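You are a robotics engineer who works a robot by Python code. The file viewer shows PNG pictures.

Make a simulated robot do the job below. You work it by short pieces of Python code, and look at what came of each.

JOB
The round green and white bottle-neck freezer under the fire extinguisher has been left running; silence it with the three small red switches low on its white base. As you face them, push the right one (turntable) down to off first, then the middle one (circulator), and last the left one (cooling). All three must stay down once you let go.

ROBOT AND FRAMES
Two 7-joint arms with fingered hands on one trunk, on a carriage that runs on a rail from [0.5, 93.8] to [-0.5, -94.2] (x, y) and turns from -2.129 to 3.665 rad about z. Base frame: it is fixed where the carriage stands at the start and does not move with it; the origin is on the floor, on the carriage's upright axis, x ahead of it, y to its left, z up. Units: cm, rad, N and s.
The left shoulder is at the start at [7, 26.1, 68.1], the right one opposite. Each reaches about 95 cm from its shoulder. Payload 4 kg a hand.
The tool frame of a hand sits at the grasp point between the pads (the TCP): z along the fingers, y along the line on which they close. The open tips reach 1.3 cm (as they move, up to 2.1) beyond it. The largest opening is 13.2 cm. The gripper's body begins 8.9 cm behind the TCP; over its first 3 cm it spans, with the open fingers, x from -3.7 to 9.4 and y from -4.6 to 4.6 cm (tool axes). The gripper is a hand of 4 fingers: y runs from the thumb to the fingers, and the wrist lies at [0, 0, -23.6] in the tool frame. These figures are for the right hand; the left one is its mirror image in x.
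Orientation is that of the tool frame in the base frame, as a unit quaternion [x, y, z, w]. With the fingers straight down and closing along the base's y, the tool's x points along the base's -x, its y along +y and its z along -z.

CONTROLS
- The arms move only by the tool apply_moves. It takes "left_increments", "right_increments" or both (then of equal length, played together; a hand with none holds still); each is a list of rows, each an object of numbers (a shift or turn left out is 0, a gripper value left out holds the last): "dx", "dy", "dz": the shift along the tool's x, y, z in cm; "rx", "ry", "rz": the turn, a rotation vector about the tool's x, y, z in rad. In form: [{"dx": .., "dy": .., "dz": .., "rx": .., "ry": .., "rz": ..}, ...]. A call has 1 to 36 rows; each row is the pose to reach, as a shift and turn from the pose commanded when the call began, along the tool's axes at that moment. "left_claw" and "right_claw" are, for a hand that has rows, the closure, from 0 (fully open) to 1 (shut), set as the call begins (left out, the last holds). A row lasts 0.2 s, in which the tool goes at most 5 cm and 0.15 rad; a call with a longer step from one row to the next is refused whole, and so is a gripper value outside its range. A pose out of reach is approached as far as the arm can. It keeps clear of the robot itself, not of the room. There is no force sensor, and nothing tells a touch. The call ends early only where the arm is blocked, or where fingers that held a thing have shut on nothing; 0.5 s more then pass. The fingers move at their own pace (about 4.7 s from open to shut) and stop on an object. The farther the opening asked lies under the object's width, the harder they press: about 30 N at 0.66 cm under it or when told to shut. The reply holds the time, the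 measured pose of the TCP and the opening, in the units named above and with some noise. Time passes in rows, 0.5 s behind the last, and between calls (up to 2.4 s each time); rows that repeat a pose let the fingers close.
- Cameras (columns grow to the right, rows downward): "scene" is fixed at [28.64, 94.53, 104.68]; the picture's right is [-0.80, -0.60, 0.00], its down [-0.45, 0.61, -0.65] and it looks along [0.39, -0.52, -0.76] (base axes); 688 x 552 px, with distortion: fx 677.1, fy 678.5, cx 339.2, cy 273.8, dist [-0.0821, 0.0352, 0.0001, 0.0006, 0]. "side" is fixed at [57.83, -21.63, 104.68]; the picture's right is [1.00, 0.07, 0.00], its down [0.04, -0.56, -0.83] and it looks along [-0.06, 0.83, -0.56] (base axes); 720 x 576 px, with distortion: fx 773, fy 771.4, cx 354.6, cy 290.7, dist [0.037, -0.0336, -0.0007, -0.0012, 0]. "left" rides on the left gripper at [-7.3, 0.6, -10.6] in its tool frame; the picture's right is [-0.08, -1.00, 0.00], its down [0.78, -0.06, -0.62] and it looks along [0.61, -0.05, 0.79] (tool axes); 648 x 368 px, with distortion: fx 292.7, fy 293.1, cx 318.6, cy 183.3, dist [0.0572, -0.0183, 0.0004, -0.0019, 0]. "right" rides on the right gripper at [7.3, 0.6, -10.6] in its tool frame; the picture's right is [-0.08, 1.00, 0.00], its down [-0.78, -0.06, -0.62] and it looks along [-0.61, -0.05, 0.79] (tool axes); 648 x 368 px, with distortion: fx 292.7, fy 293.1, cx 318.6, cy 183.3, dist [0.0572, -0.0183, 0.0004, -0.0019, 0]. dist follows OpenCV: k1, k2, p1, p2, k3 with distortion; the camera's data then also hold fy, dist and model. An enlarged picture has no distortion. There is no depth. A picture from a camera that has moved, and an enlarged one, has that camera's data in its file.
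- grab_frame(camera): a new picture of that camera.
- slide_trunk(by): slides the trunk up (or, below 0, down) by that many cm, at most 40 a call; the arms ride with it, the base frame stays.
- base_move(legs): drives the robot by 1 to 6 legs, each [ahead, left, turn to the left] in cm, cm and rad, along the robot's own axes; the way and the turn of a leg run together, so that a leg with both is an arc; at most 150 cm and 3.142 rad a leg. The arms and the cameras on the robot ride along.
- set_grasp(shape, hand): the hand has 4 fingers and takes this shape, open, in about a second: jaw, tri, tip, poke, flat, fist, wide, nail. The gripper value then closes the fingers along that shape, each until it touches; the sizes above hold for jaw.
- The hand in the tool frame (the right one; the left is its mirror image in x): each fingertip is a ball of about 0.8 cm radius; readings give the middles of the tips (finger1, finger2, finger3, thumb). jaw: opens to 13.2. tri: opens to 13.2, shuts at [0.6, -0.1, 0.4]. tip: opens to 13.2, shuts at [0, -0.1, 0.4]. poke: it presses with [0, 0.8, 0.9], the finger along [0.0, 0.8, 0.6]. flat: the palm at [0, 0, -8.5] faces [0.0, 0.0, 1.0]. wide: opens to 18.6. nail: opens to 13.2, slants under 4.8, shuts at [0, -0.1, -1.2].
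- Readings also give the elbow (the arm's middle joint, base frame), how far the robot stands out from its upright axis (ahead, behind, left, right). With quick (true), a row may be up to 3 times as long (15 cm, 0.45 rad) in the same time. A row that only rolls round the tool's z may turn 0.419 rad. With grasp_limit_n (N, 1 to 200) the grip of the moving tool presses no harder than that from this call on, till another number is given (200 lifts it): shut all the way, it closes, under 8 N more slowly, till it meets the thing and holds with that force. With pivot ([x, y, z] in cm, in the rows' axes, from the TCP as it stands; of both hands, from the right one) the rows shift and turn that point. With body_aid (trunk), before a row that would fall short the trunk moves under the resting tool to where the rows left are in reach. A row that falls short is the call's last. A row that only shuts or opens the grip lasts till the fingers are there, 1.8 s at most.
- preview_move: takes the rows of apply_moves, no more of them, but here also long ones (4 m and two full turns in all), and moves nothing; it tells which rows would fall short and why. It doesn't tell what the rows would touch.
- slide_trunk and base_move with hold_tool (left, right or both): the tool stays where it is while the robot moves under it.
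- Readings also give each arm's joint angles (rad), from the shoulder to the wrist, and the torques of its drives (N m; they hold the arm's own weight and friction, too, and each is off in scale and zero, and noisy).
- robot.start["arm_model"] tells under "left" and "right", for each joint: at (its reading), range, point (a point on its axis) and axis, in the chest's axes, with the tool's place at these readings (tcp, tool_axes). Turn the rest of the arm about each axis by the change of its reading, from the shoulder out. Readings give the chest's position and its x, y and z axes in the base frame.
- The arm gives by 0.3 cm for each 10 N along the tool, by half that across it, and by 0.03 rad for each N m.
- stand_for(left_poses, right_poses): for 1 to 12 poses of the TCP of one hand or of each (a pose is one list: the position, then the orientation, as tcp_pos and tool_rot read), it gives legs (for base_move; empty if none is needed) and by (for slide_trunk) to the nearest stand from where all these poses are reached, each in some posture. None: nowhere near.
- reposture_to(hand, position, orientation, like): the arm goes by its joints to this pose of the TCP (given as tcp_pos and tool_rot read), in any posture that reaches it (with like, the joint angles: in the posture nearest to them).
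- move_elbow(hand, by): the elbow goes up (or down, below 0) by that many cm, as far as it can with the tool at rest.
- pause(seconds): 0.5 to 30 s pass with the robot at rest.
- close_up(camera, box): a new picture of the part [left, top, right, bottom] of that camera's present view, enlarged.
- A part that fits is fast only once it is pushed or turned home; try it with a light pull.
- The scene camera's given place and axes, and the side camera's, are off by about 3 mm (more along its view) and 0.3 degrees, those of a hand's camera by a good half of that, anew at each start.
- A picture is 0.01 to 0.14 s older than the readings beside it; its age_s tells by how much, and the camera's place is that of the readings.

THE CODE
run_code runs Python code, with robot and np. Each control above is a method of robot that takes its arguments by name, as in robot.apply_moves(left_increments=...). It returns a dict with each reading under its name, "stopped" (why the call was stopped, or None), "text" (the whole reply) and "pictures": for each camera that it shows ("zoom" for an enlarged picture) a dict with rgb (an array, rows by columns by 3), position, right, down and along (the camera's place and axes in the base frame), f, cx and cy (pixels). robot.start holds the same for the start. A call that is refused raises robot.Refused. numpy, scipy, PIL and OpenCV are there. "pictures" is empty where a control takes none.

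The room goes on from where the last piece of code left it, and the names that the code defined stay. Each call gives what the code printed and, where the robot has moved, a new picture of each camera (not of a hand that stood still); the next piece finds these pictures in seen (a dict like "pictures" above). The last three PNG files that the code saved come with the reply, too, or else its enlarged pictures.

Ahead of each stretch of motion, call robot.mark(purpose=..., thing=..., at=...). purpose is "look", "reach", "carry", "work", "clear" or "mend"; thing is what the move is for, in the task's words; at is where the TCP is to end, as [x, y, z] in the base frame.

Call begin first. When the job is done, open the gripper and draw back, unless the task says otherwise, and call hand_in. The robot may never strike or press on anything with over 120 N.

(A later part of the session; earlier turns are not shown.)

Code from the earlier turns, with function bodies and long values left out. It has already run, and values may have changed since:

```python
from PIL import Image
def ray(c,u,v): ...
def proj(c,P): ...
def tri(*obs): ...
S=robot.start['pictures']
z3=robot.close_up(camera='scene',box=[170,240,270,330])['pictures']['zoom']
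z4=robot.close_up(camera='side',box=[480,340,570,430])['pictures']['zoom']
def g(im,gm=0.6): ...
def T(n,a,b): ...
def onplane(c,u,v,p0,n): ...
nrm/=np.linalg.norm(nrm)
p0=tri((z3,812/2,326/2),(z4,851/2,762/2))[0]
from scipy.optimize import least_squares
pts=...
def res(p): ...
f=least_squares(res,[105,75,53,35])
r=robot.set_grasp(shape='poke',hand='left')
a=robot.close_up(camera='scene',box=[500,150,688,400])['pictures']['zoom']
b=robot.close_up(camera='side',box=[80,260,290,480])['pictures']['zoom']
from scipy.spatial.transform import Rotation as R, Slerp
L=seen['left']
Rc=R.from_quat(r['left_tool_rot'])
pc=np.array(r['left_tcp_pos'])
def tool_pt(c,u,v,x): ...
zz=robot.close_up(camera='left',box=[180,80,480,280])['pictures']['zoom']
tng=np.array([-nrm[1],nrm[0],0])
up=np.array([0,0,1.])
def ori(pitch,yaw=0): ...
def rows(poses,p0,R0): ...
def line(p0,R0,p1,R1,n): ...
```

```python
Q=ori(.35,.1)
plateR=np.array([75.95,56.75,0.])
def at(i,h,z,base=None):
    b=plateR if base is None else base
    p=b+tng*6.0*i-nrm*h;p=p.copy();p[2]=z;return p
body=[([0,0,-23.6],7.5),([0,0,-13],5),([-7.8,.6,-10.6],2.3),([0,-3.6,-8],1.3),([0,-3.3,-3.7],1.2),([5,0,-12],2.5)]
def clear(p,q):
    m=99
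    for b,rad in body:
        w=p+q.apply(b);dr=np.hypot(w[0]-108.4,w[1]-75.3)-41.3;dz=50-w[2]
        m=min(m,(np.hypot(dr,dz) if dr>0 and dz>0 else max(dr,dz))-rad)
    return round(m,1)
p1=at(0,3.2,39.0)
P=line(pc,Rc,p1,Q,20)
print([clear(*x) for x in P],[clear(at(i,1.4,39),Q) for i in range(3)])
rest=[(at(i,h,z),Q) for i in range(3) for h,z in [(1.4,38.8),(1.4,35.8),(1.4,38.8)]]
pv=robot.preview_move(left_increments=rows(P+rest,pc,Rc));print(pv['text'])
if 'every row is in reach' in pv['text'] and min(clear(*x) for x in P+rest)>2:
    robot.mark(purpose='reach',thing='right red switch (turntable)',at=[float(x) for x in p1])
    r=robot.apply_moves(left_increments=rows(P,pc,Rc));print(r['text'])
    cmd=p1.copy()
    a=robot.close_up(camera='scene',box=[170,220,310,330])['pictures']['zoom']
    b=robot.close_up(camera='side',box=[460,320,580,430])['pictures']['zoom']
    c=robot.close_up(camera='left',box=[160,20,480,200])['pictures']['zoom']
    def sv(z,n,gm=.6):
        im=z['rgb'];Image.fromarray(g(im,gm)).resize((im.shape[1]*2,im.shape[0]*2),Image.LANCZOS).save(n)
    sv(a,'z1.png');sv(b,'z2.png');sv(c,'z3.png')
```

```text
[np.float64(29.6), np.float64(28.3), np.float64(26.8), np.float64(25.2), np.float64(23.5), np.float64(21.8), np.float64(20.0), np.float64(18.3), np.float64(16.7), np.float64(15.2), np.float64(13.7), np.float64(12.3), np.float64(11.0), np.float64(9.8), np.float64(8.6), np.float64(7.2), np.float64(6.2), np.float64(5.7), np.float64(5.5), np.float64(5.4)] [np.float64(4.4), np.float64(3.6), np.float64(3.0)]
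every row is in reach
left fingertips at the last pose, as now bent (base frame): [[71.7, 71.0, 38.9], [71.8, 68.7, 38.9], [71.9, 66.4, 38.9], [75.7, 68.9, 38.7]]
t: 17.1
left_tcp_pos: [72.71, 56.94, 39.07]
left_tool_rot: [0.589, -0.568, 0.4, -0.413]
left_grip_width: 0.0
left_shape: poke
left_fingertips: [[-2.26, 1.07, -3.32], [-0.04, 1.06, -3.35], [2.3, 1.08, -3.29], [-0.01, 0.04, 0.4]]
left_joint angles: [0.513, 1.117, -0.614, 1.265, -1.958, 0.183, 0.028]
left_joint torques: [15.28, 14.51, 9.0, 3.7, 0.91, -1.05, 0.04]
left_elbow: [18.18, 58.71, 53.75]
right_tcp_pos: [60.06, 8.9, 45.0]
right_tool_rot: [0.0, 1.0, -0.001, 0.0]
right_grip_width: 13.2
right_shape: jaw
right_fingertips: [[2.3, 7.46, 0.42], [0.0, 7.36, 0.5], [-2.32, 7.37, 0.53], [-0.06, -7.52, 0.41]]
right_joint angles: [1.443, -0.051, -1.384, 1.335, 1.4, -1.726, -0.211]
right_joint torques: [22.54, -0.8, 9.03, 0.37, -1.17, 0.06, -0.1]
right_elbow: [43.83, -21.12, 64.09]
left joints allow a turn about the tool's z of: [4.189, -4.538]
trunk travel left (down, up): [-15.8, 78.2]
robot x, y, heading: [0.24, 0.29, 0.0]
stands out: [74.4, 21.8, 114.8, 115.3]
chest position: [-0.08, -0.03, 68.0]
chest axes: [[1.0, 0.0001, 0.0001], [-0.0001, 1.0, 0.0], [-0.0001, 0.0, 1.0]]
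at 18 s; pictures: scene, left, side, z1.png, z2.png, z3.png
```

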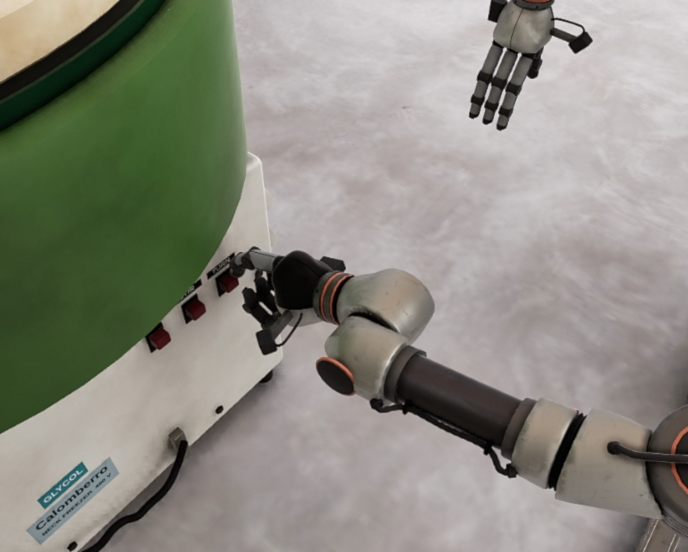

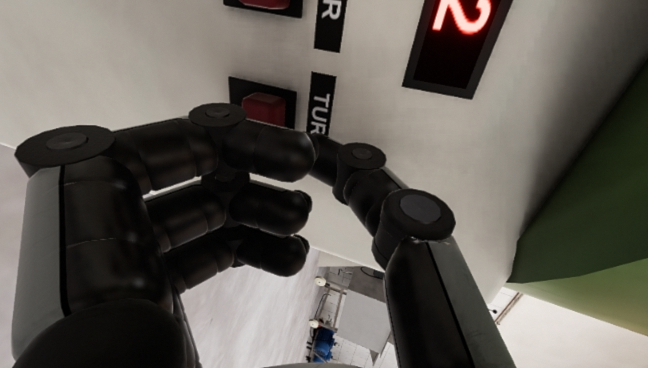

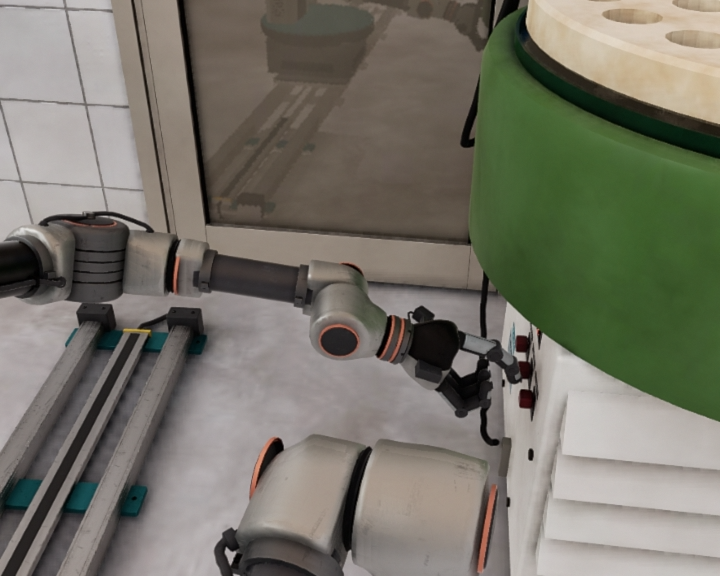

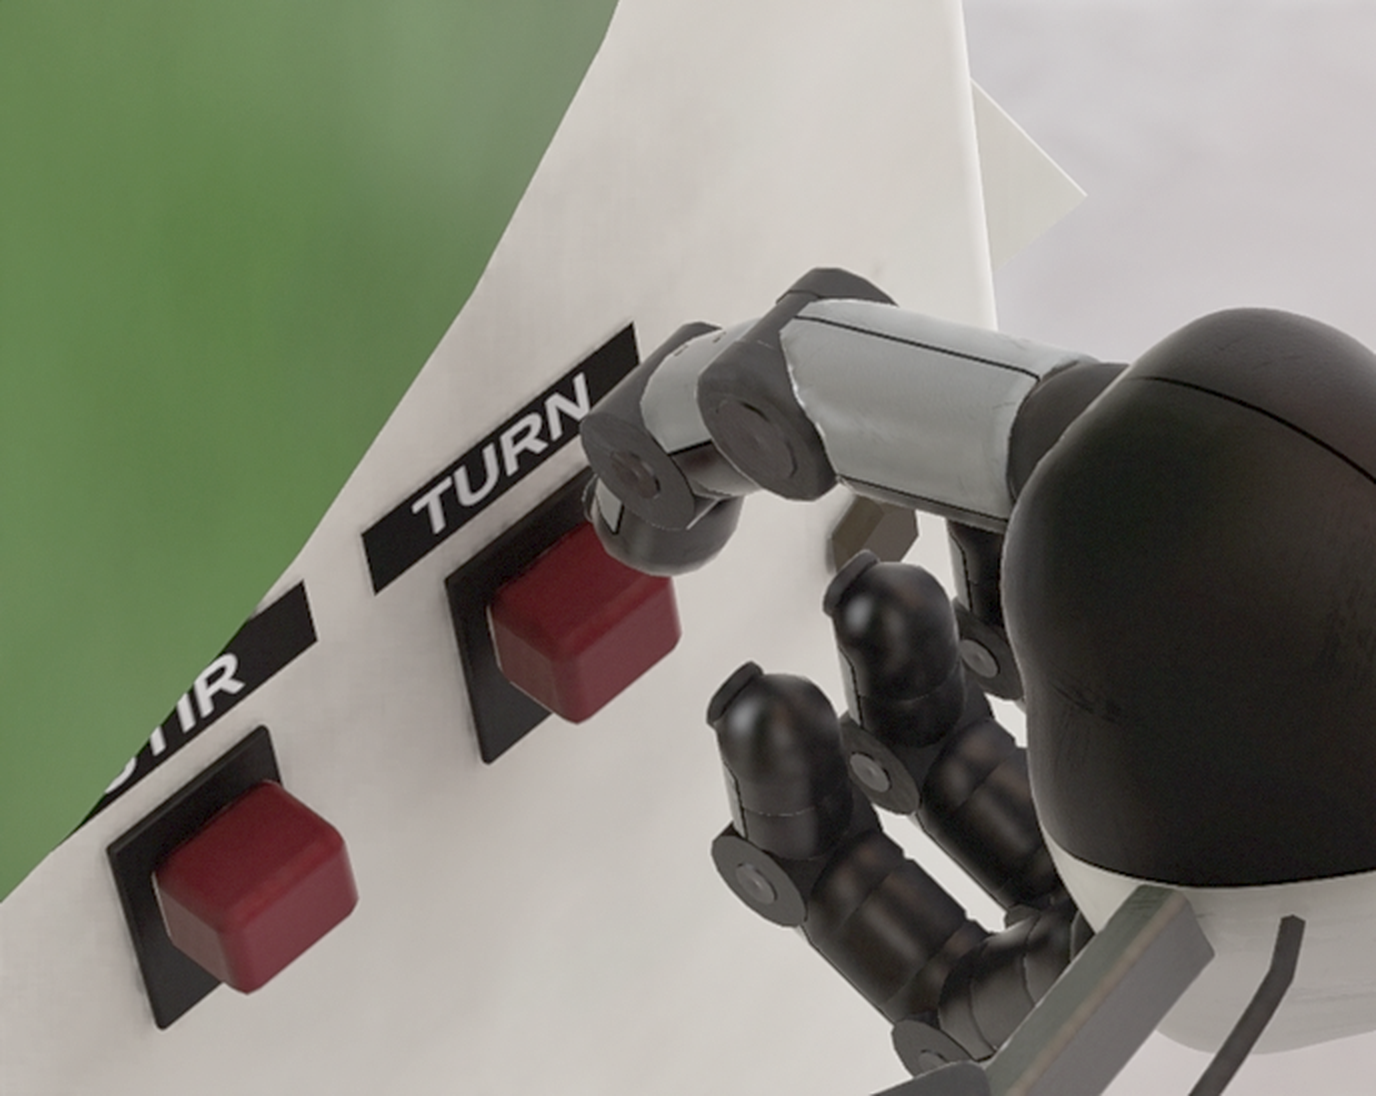

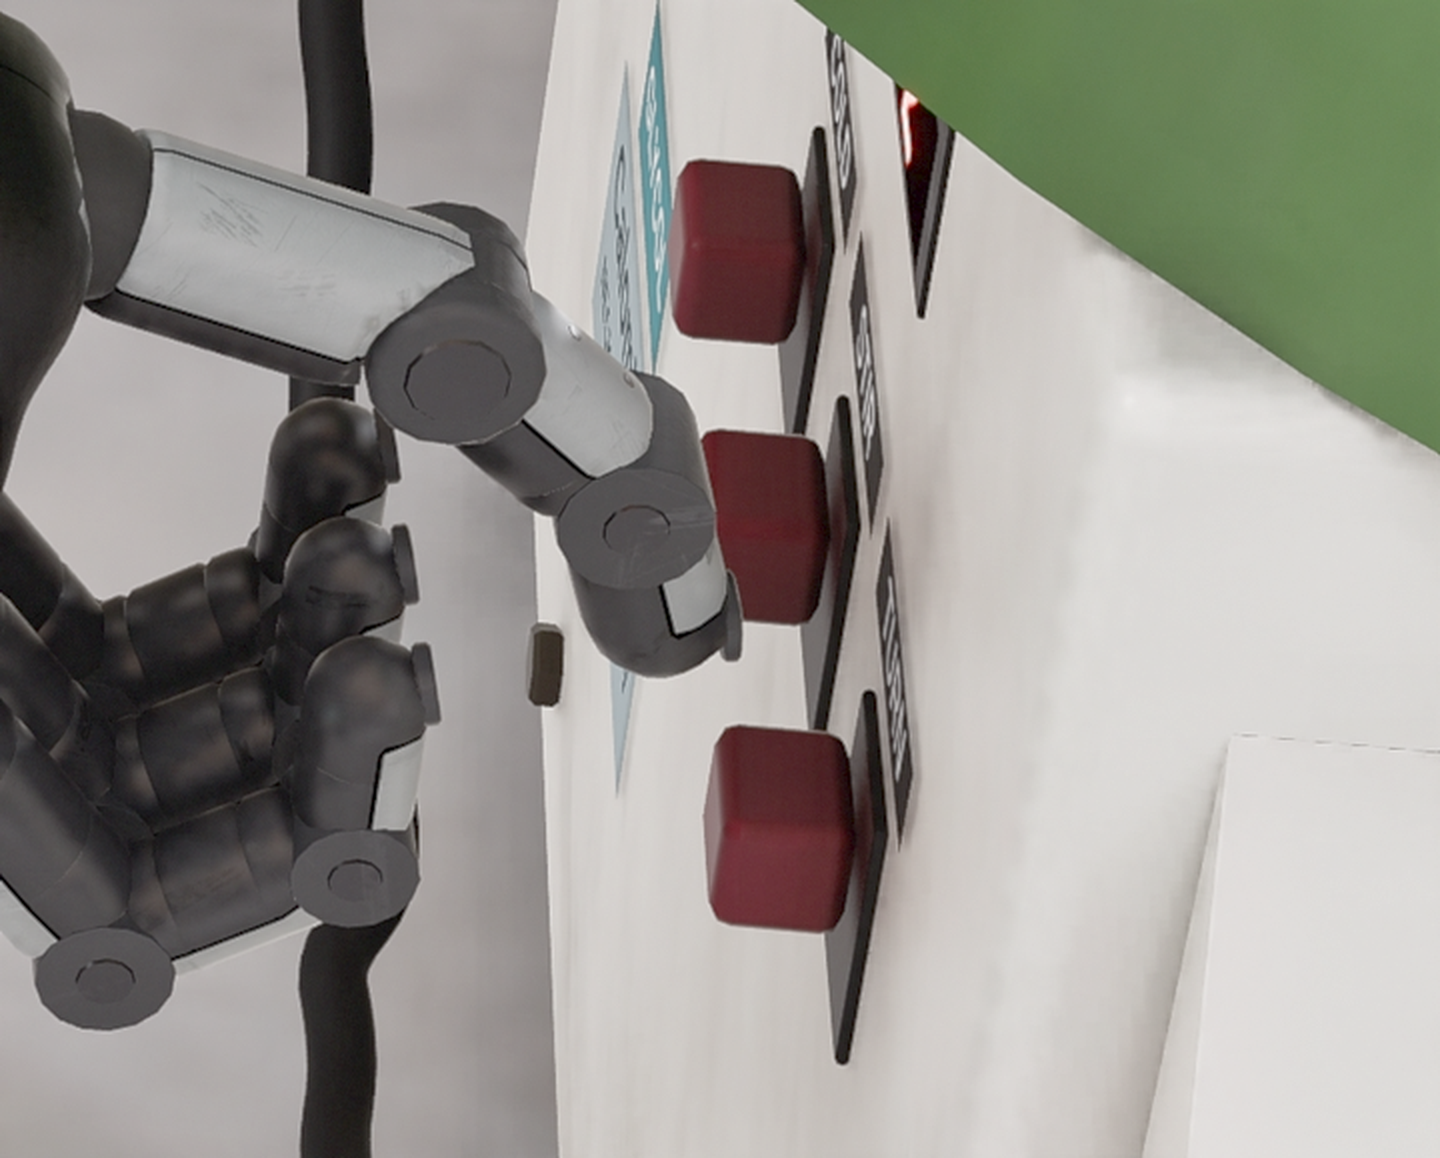

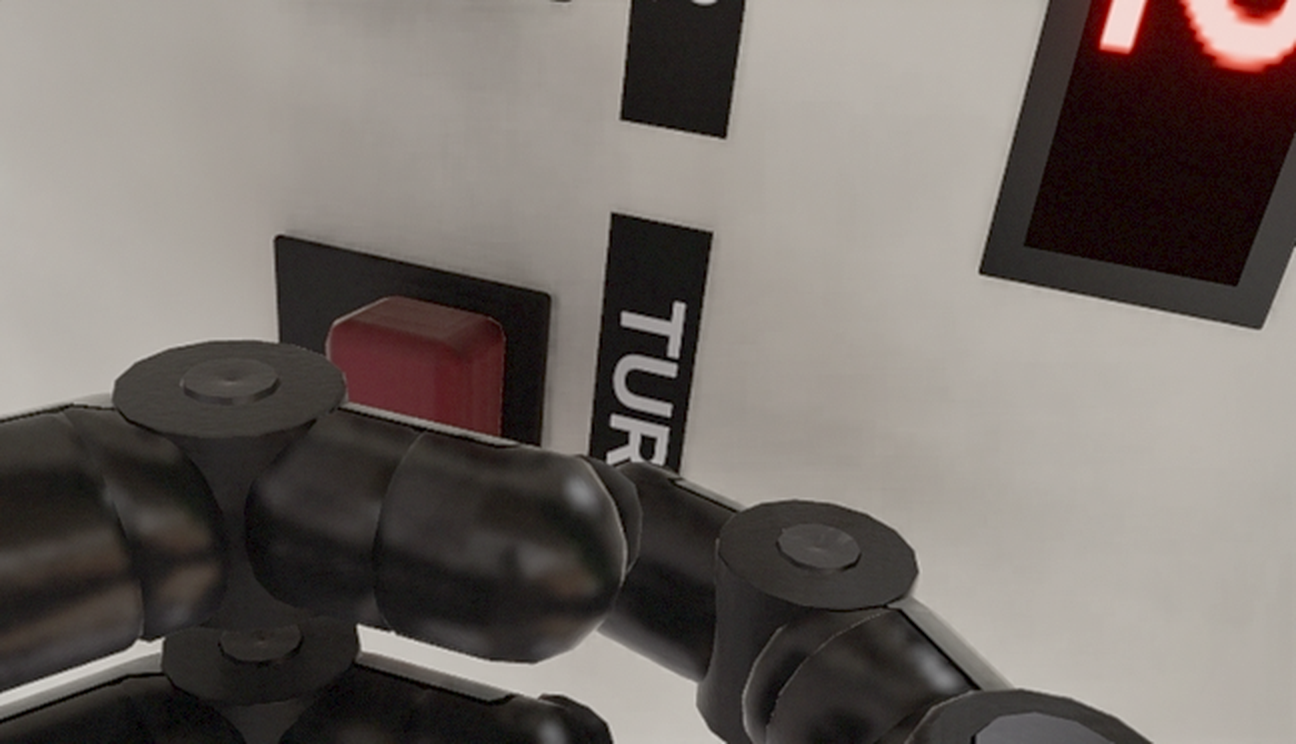

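```python
Rm=R.from_quat(r['left_tool_rot']);pm=np.array(r['left_tcp_pos'])
print('kin tip',pm+Rm.apply([0,.05,.4]),'cmd',cmd)
print('seen tip',tri((a,334,251.5),(b,328.5,301)))
print('plate TL fixed',tri((a,447/2,578/2),(b,868/2,693/2)))
print('plate TL hand+side',tri((c,549/2,296/2),(b,868/2,693/2)))
print('plate TL hand+scene',tri((c,549/2,296/2),(a,447/2,578/2)))
print('lab TL',tri((a,361/2,534/2),(b,888/2,521/2)),tri((c,712/2,232/2),(b,888/2,521/2)),tri((c,712/2,232/2),(a,361/2,534/2)))
print('pad TFL',tri((a,570/2,648/2),(b,730/2,731/2)),tri((c,462/2,348/2),(b,730/2,731/2)))
pl=tri((c,549/2,296/2),(b,868/2,693/2))[0]
print('plate BL',onplane(c,276/2,237/2,pl,nrm),onplane(c,551/2,295/2,pl,nrm))
print('knob top/bottom',onplane(c,503/2,380/2,pl-nrm*.3,nrm),onplane(c,327/2,350/2,pl-nrm*1.7,nrm))
print('nail',onplane(b,741/2,630/2,[0,56.8,0],np.array([0,1.,0])))
```

```text
kin tip [73.06917105 56.95215781 38.88738472] cmd [72.75607369 56.94706525 39.        ]
seen tip (array([72.95, 56.66, 39.09]), [0.16, 0.16])
plate TL fixed (array([76.05, 58.03, 36.64]), [0.2, 0.2])
plate TL hand+side (array([76.15, 58.74, 36.21]), [0.27, 0.27])
plate TL hand+scene (array([76.39, 58.4 , 36.47]), [0.44, 0.44])
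lab TL (array([76.18, 59.16, 38.53]), [0.19, 0.19]) (array([76.25, 59.86, 38.17]), [0.29, 0.29]) (array([76.37, 59.61, 38.52]), [0.42, 0.42])
pad TFL (array([74.28, 57.67, 36.16]), [0.14, 0.14]) (array([74.49, 58.48, 35.75]), [0.34, 0.34])
plate BL [76.16 58.92 32.51] [76.16 58.94 36.48]
knob top/bottom [75.79 57.84 36.02] [74.42 58.34 34.31]
nail [73.93 56.8  38.48]
at 18 s; pictures: none, as the robot has not moved
```

```python
plateR=np.array([76.07,57.04,0.])
def go(pts,purpose,thing):
    global cmd,r
    robot.mark(purpose=purpose,thing=thing,at=[float(x) for x in pts[-1]])
    r=robot.apply_moves(left_increments=rows([(p,Q) for p in pts],cmd,Q))
    cmd=np.array(pts[-1]).copy()
    print(r['stopped'],'cmd',cmd.round(2),'is',r['left_tcp_pos'],r['left_fingertips'][3],r['left_joint torques'])
def look():
    global a,b,c
    a=robot.close_up(camera='scene',box=[130,245,270,365])['pictures']['zoom']
    b=robot.close_up(camera='side',box=[460,320,580,430])['pictures']['zoom']
    sv(a,'z1.png');sv(b,'z2.png')
H=1.68
go([at(0,2.5,38.8),at(0,1.85,38.3),at(0,H,37.7)],'reach','right red switch (turntable)')
go([at(0,H,z) for z in (37.2,36.8,36.4,36.05,35.75)],'work','right red switch (turntable)')
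look()
```

```text
None cmd [74.39 57.14 37.7 ] is [74.51, 57.07, 37.9] [-0.01, 0.04, 0.4] [15.77, 14.44, 9.1, 3.38, 0.82, -1.15, 0.04]
None cmd [74.39 57.14 35.75] is [74.41, 57.25, 35.8] [0.02, 0.02, 0.32] [15.66, 13.28, 8.68, 2.97, 0.73, -0.9, -0.02]
at 21 s; pictures: scene, left, side, z1.png, z2.png
```

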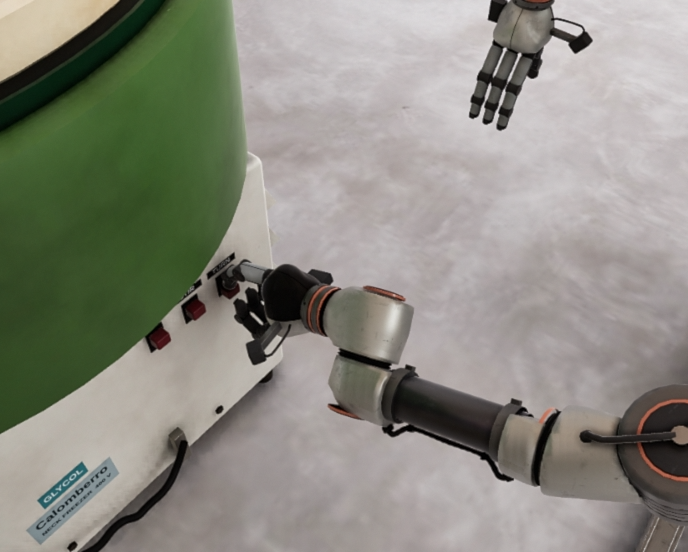

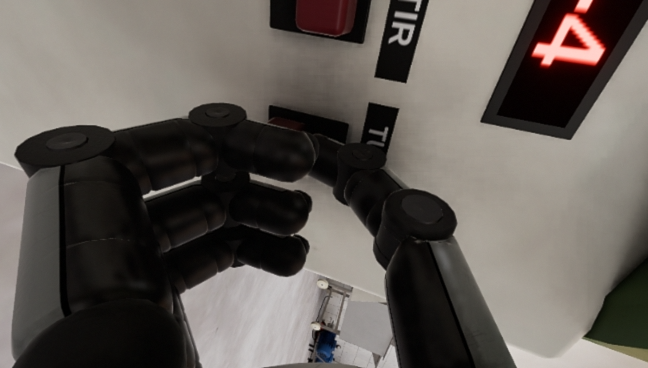

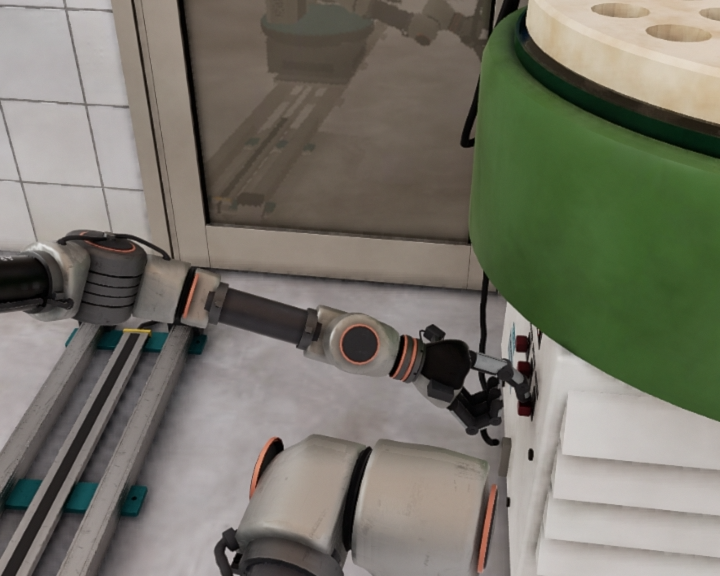

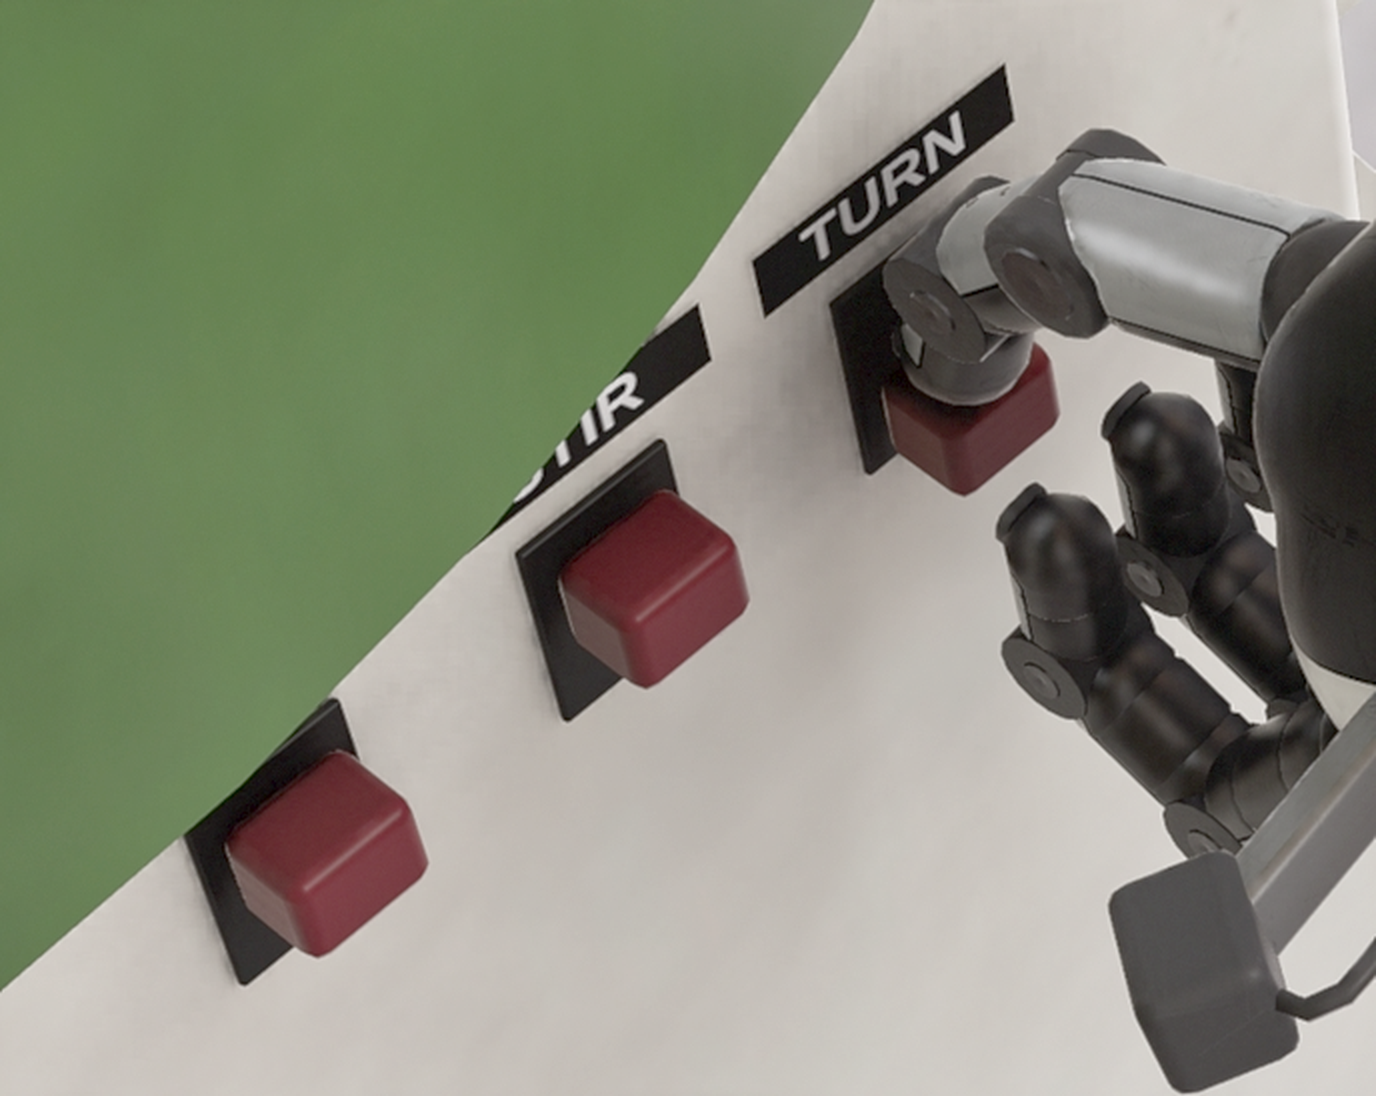

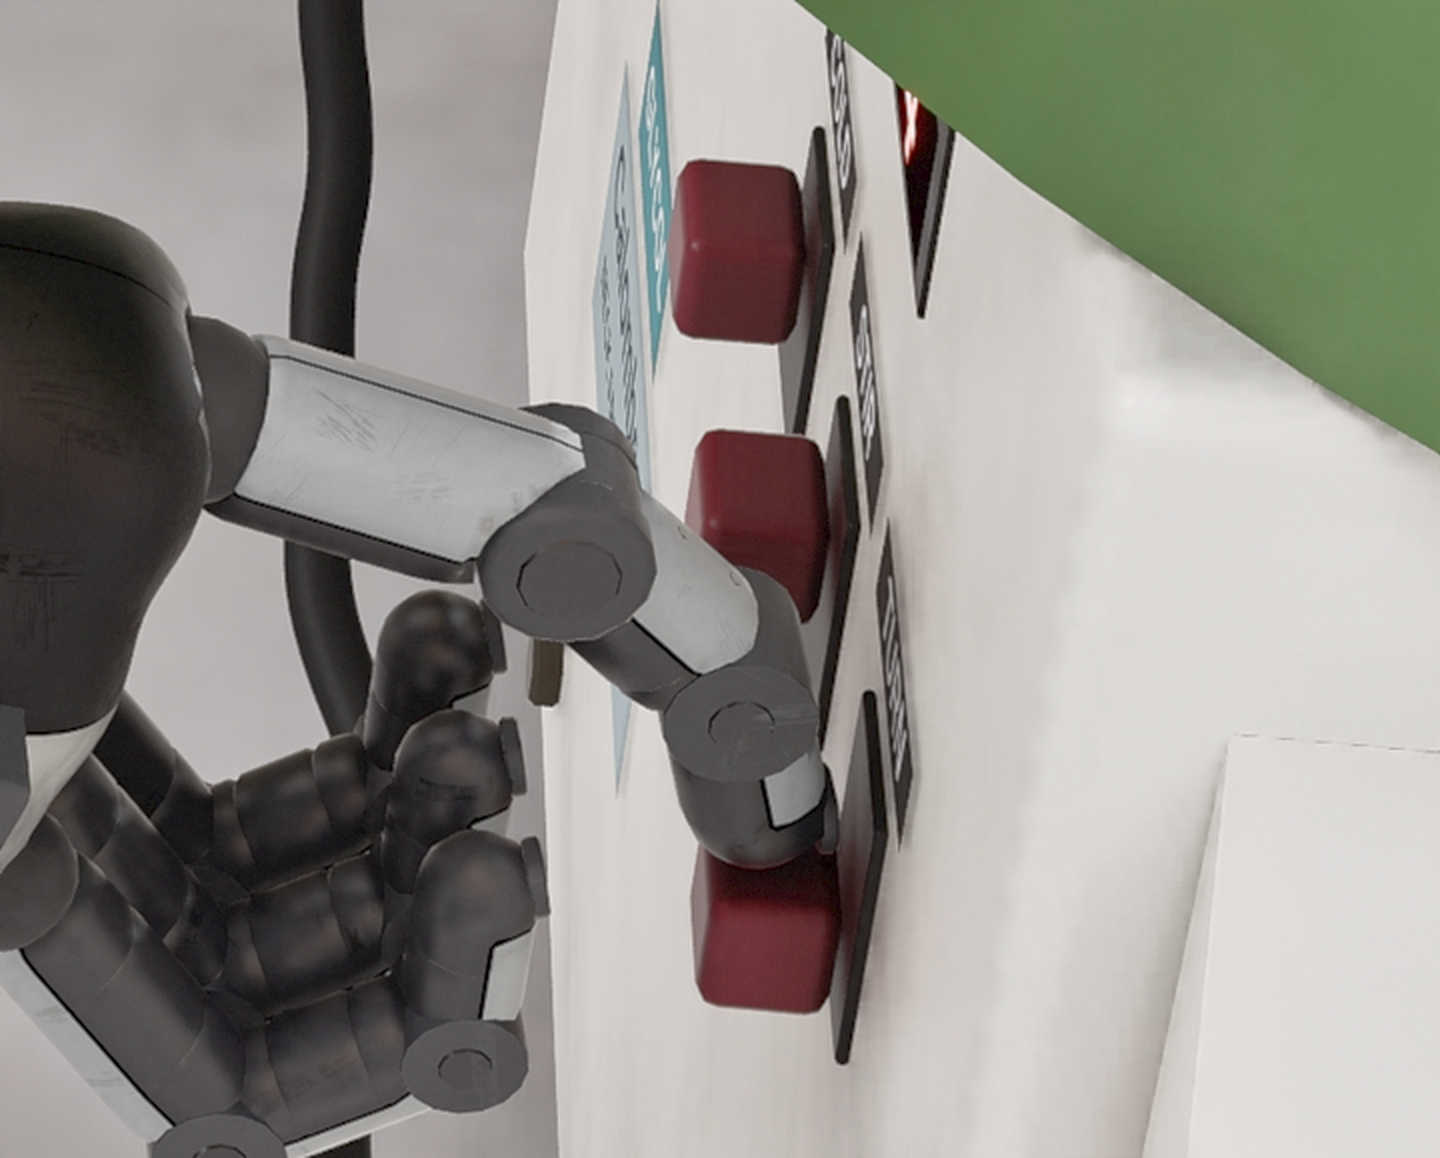

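```python
Y=np.array([0,1.,0])
print(onplane(b,775/2,930/2,[0,55.7,0],Y),onplane(b,762/2,1011/2,[0,55.7,0],Y),'plate bottom',onplane(b,842/2,1064/2,[0,55.35,0],Y),'top',onplane(b,881/2,825/2,[0,55.35,0],Y))
fr=[robot.grab_frame(camera='side') for _ in range(6)]
print([f.get('t') for f in fr])
ims=[seen['side']['rgb']]+[f['pictures']['side']['rgb'] for f in fr[::5]]
Image.fromarray(np.vstack([i[0:90,520:720] for i in ims])).resize((600,810)).save('z1.png')
```

```text
[74.71 55.7  34.53] [74.72 55.7  33.15] plate bottom [75.74 55.35 32.64] top [75.71 55.35 36.67]
[None, None, None, None, None, None]
at 21 s; pictures: z1.png
```

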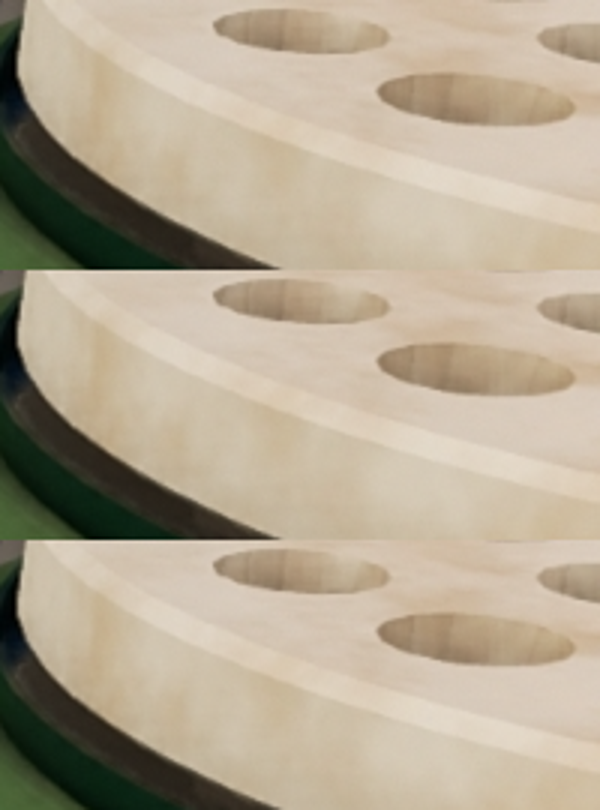

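```python
go([at(0,H+.1,36.7),at(.08,2.1,37.8),at(.35,2.4,38.5),at(.7,2.3,38.6),at(.94,1.9,38.3),at(1,H,37.7)],'reach','middle red switch (circulator)')
look()
```

```text
None cmd [74.76 63.13 37.7 ] is [74.78, 63.27, 37.73] [0.02, 0.02, 0.32] [15.93, 15.9, 6.66, 5.07, 0.66, -0.74, 0.09]
at 23 s; pictures: scene, left, side, z1.png, z2.png
```

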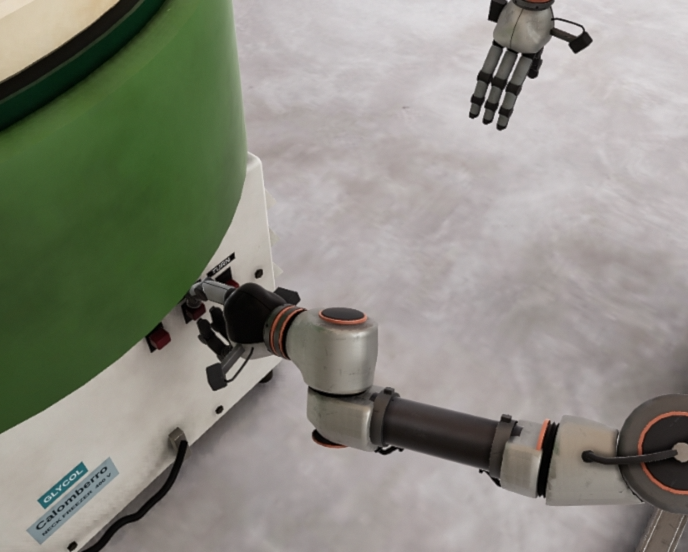

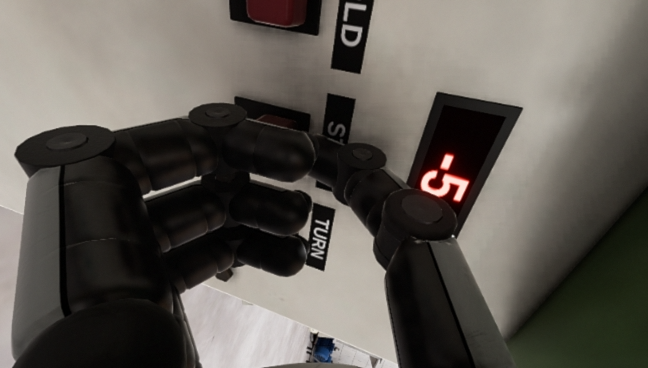

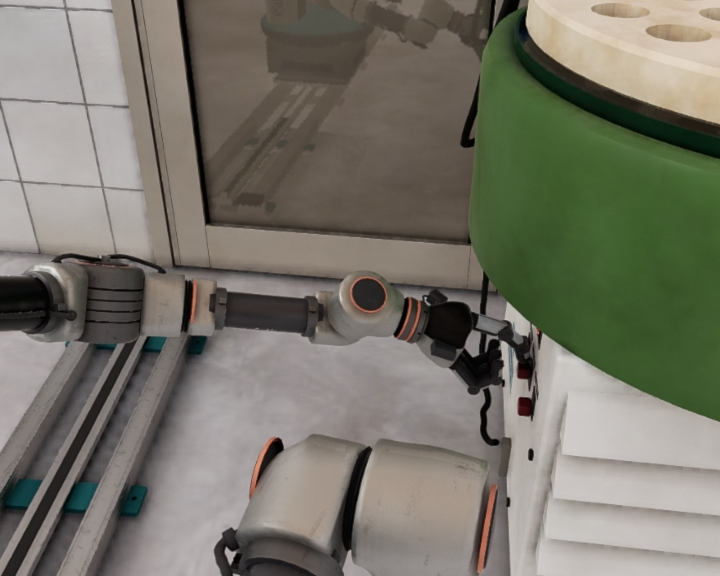

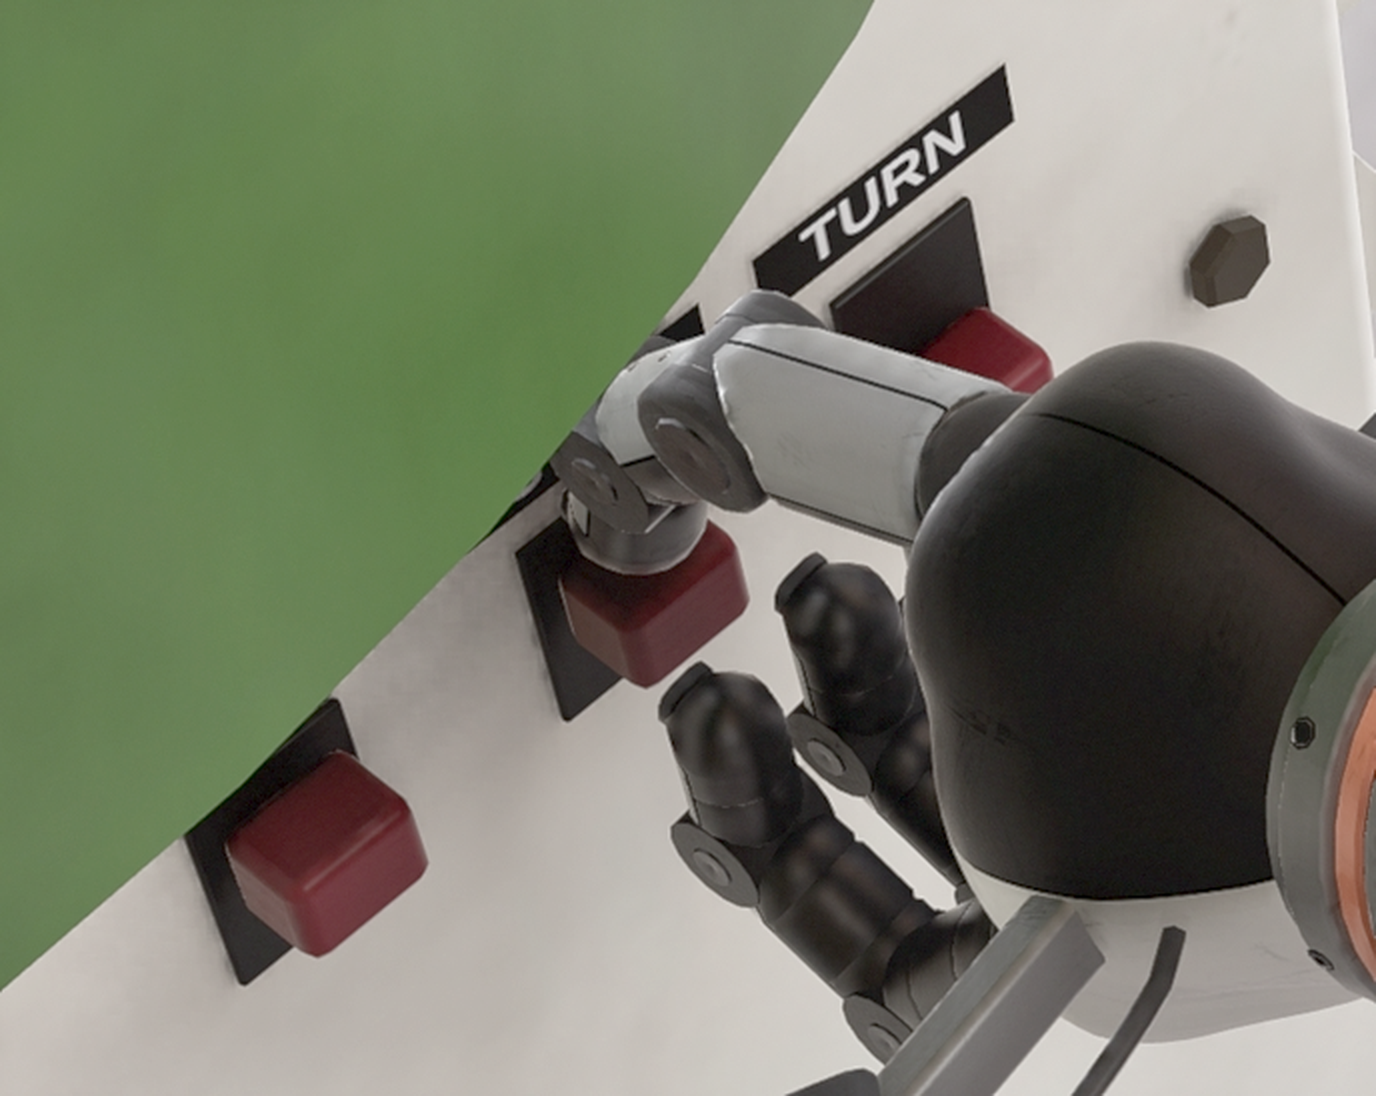

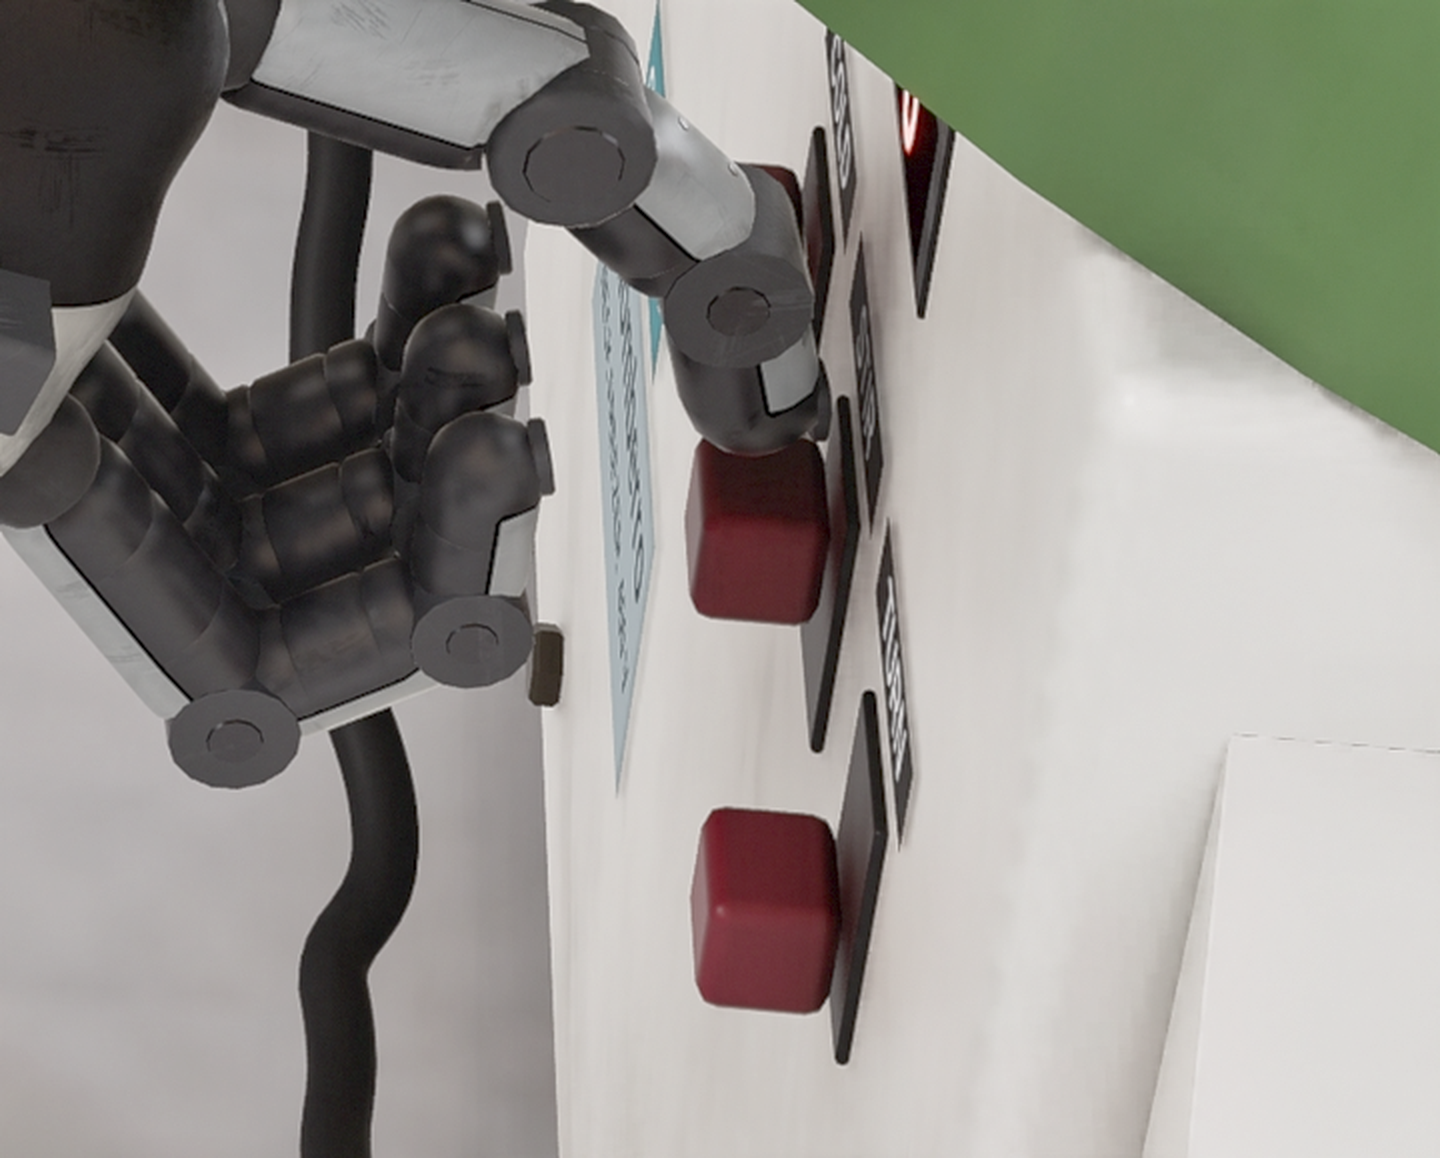

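```python
go([at(1,H,z) for z in (37.2,36.8,36.4,36.05,35.75)],'work','middle red switch (circulator)')
b0=robot.close_up(camera='side',box=[460,320,580,430])['pictures']['zoom'];sv(b0,'z0.png')
go([at(1,H+.1,36.7),at(1.08,2.1,37.8),at(1.35,2.4,38.5),at(1.7,2.3,38.6),at(1.94,1.9,38.3),at(2,H,37.7)],'reach','left red switch (cooling)')
look()
```

```text
None cmd [74.76 63.13 35.75] is [74.67, 63.05, 35.73] [-0.02, -0.03, 0.41] [16.23, 15.26, 6.98, 4.94, 0.84, -0.59, -0.07]
None cmd [75.13 69.12 37.7 ] is [75.19, 69.39, 37.61] [0.02, -0.04, 0.28] [17.92, 14.35, 5.19, 5.97, 0.83, -0.45, 0.05]
at 25 s; pictures: scene, left, side, z0.png, z1.png, z2.png
```

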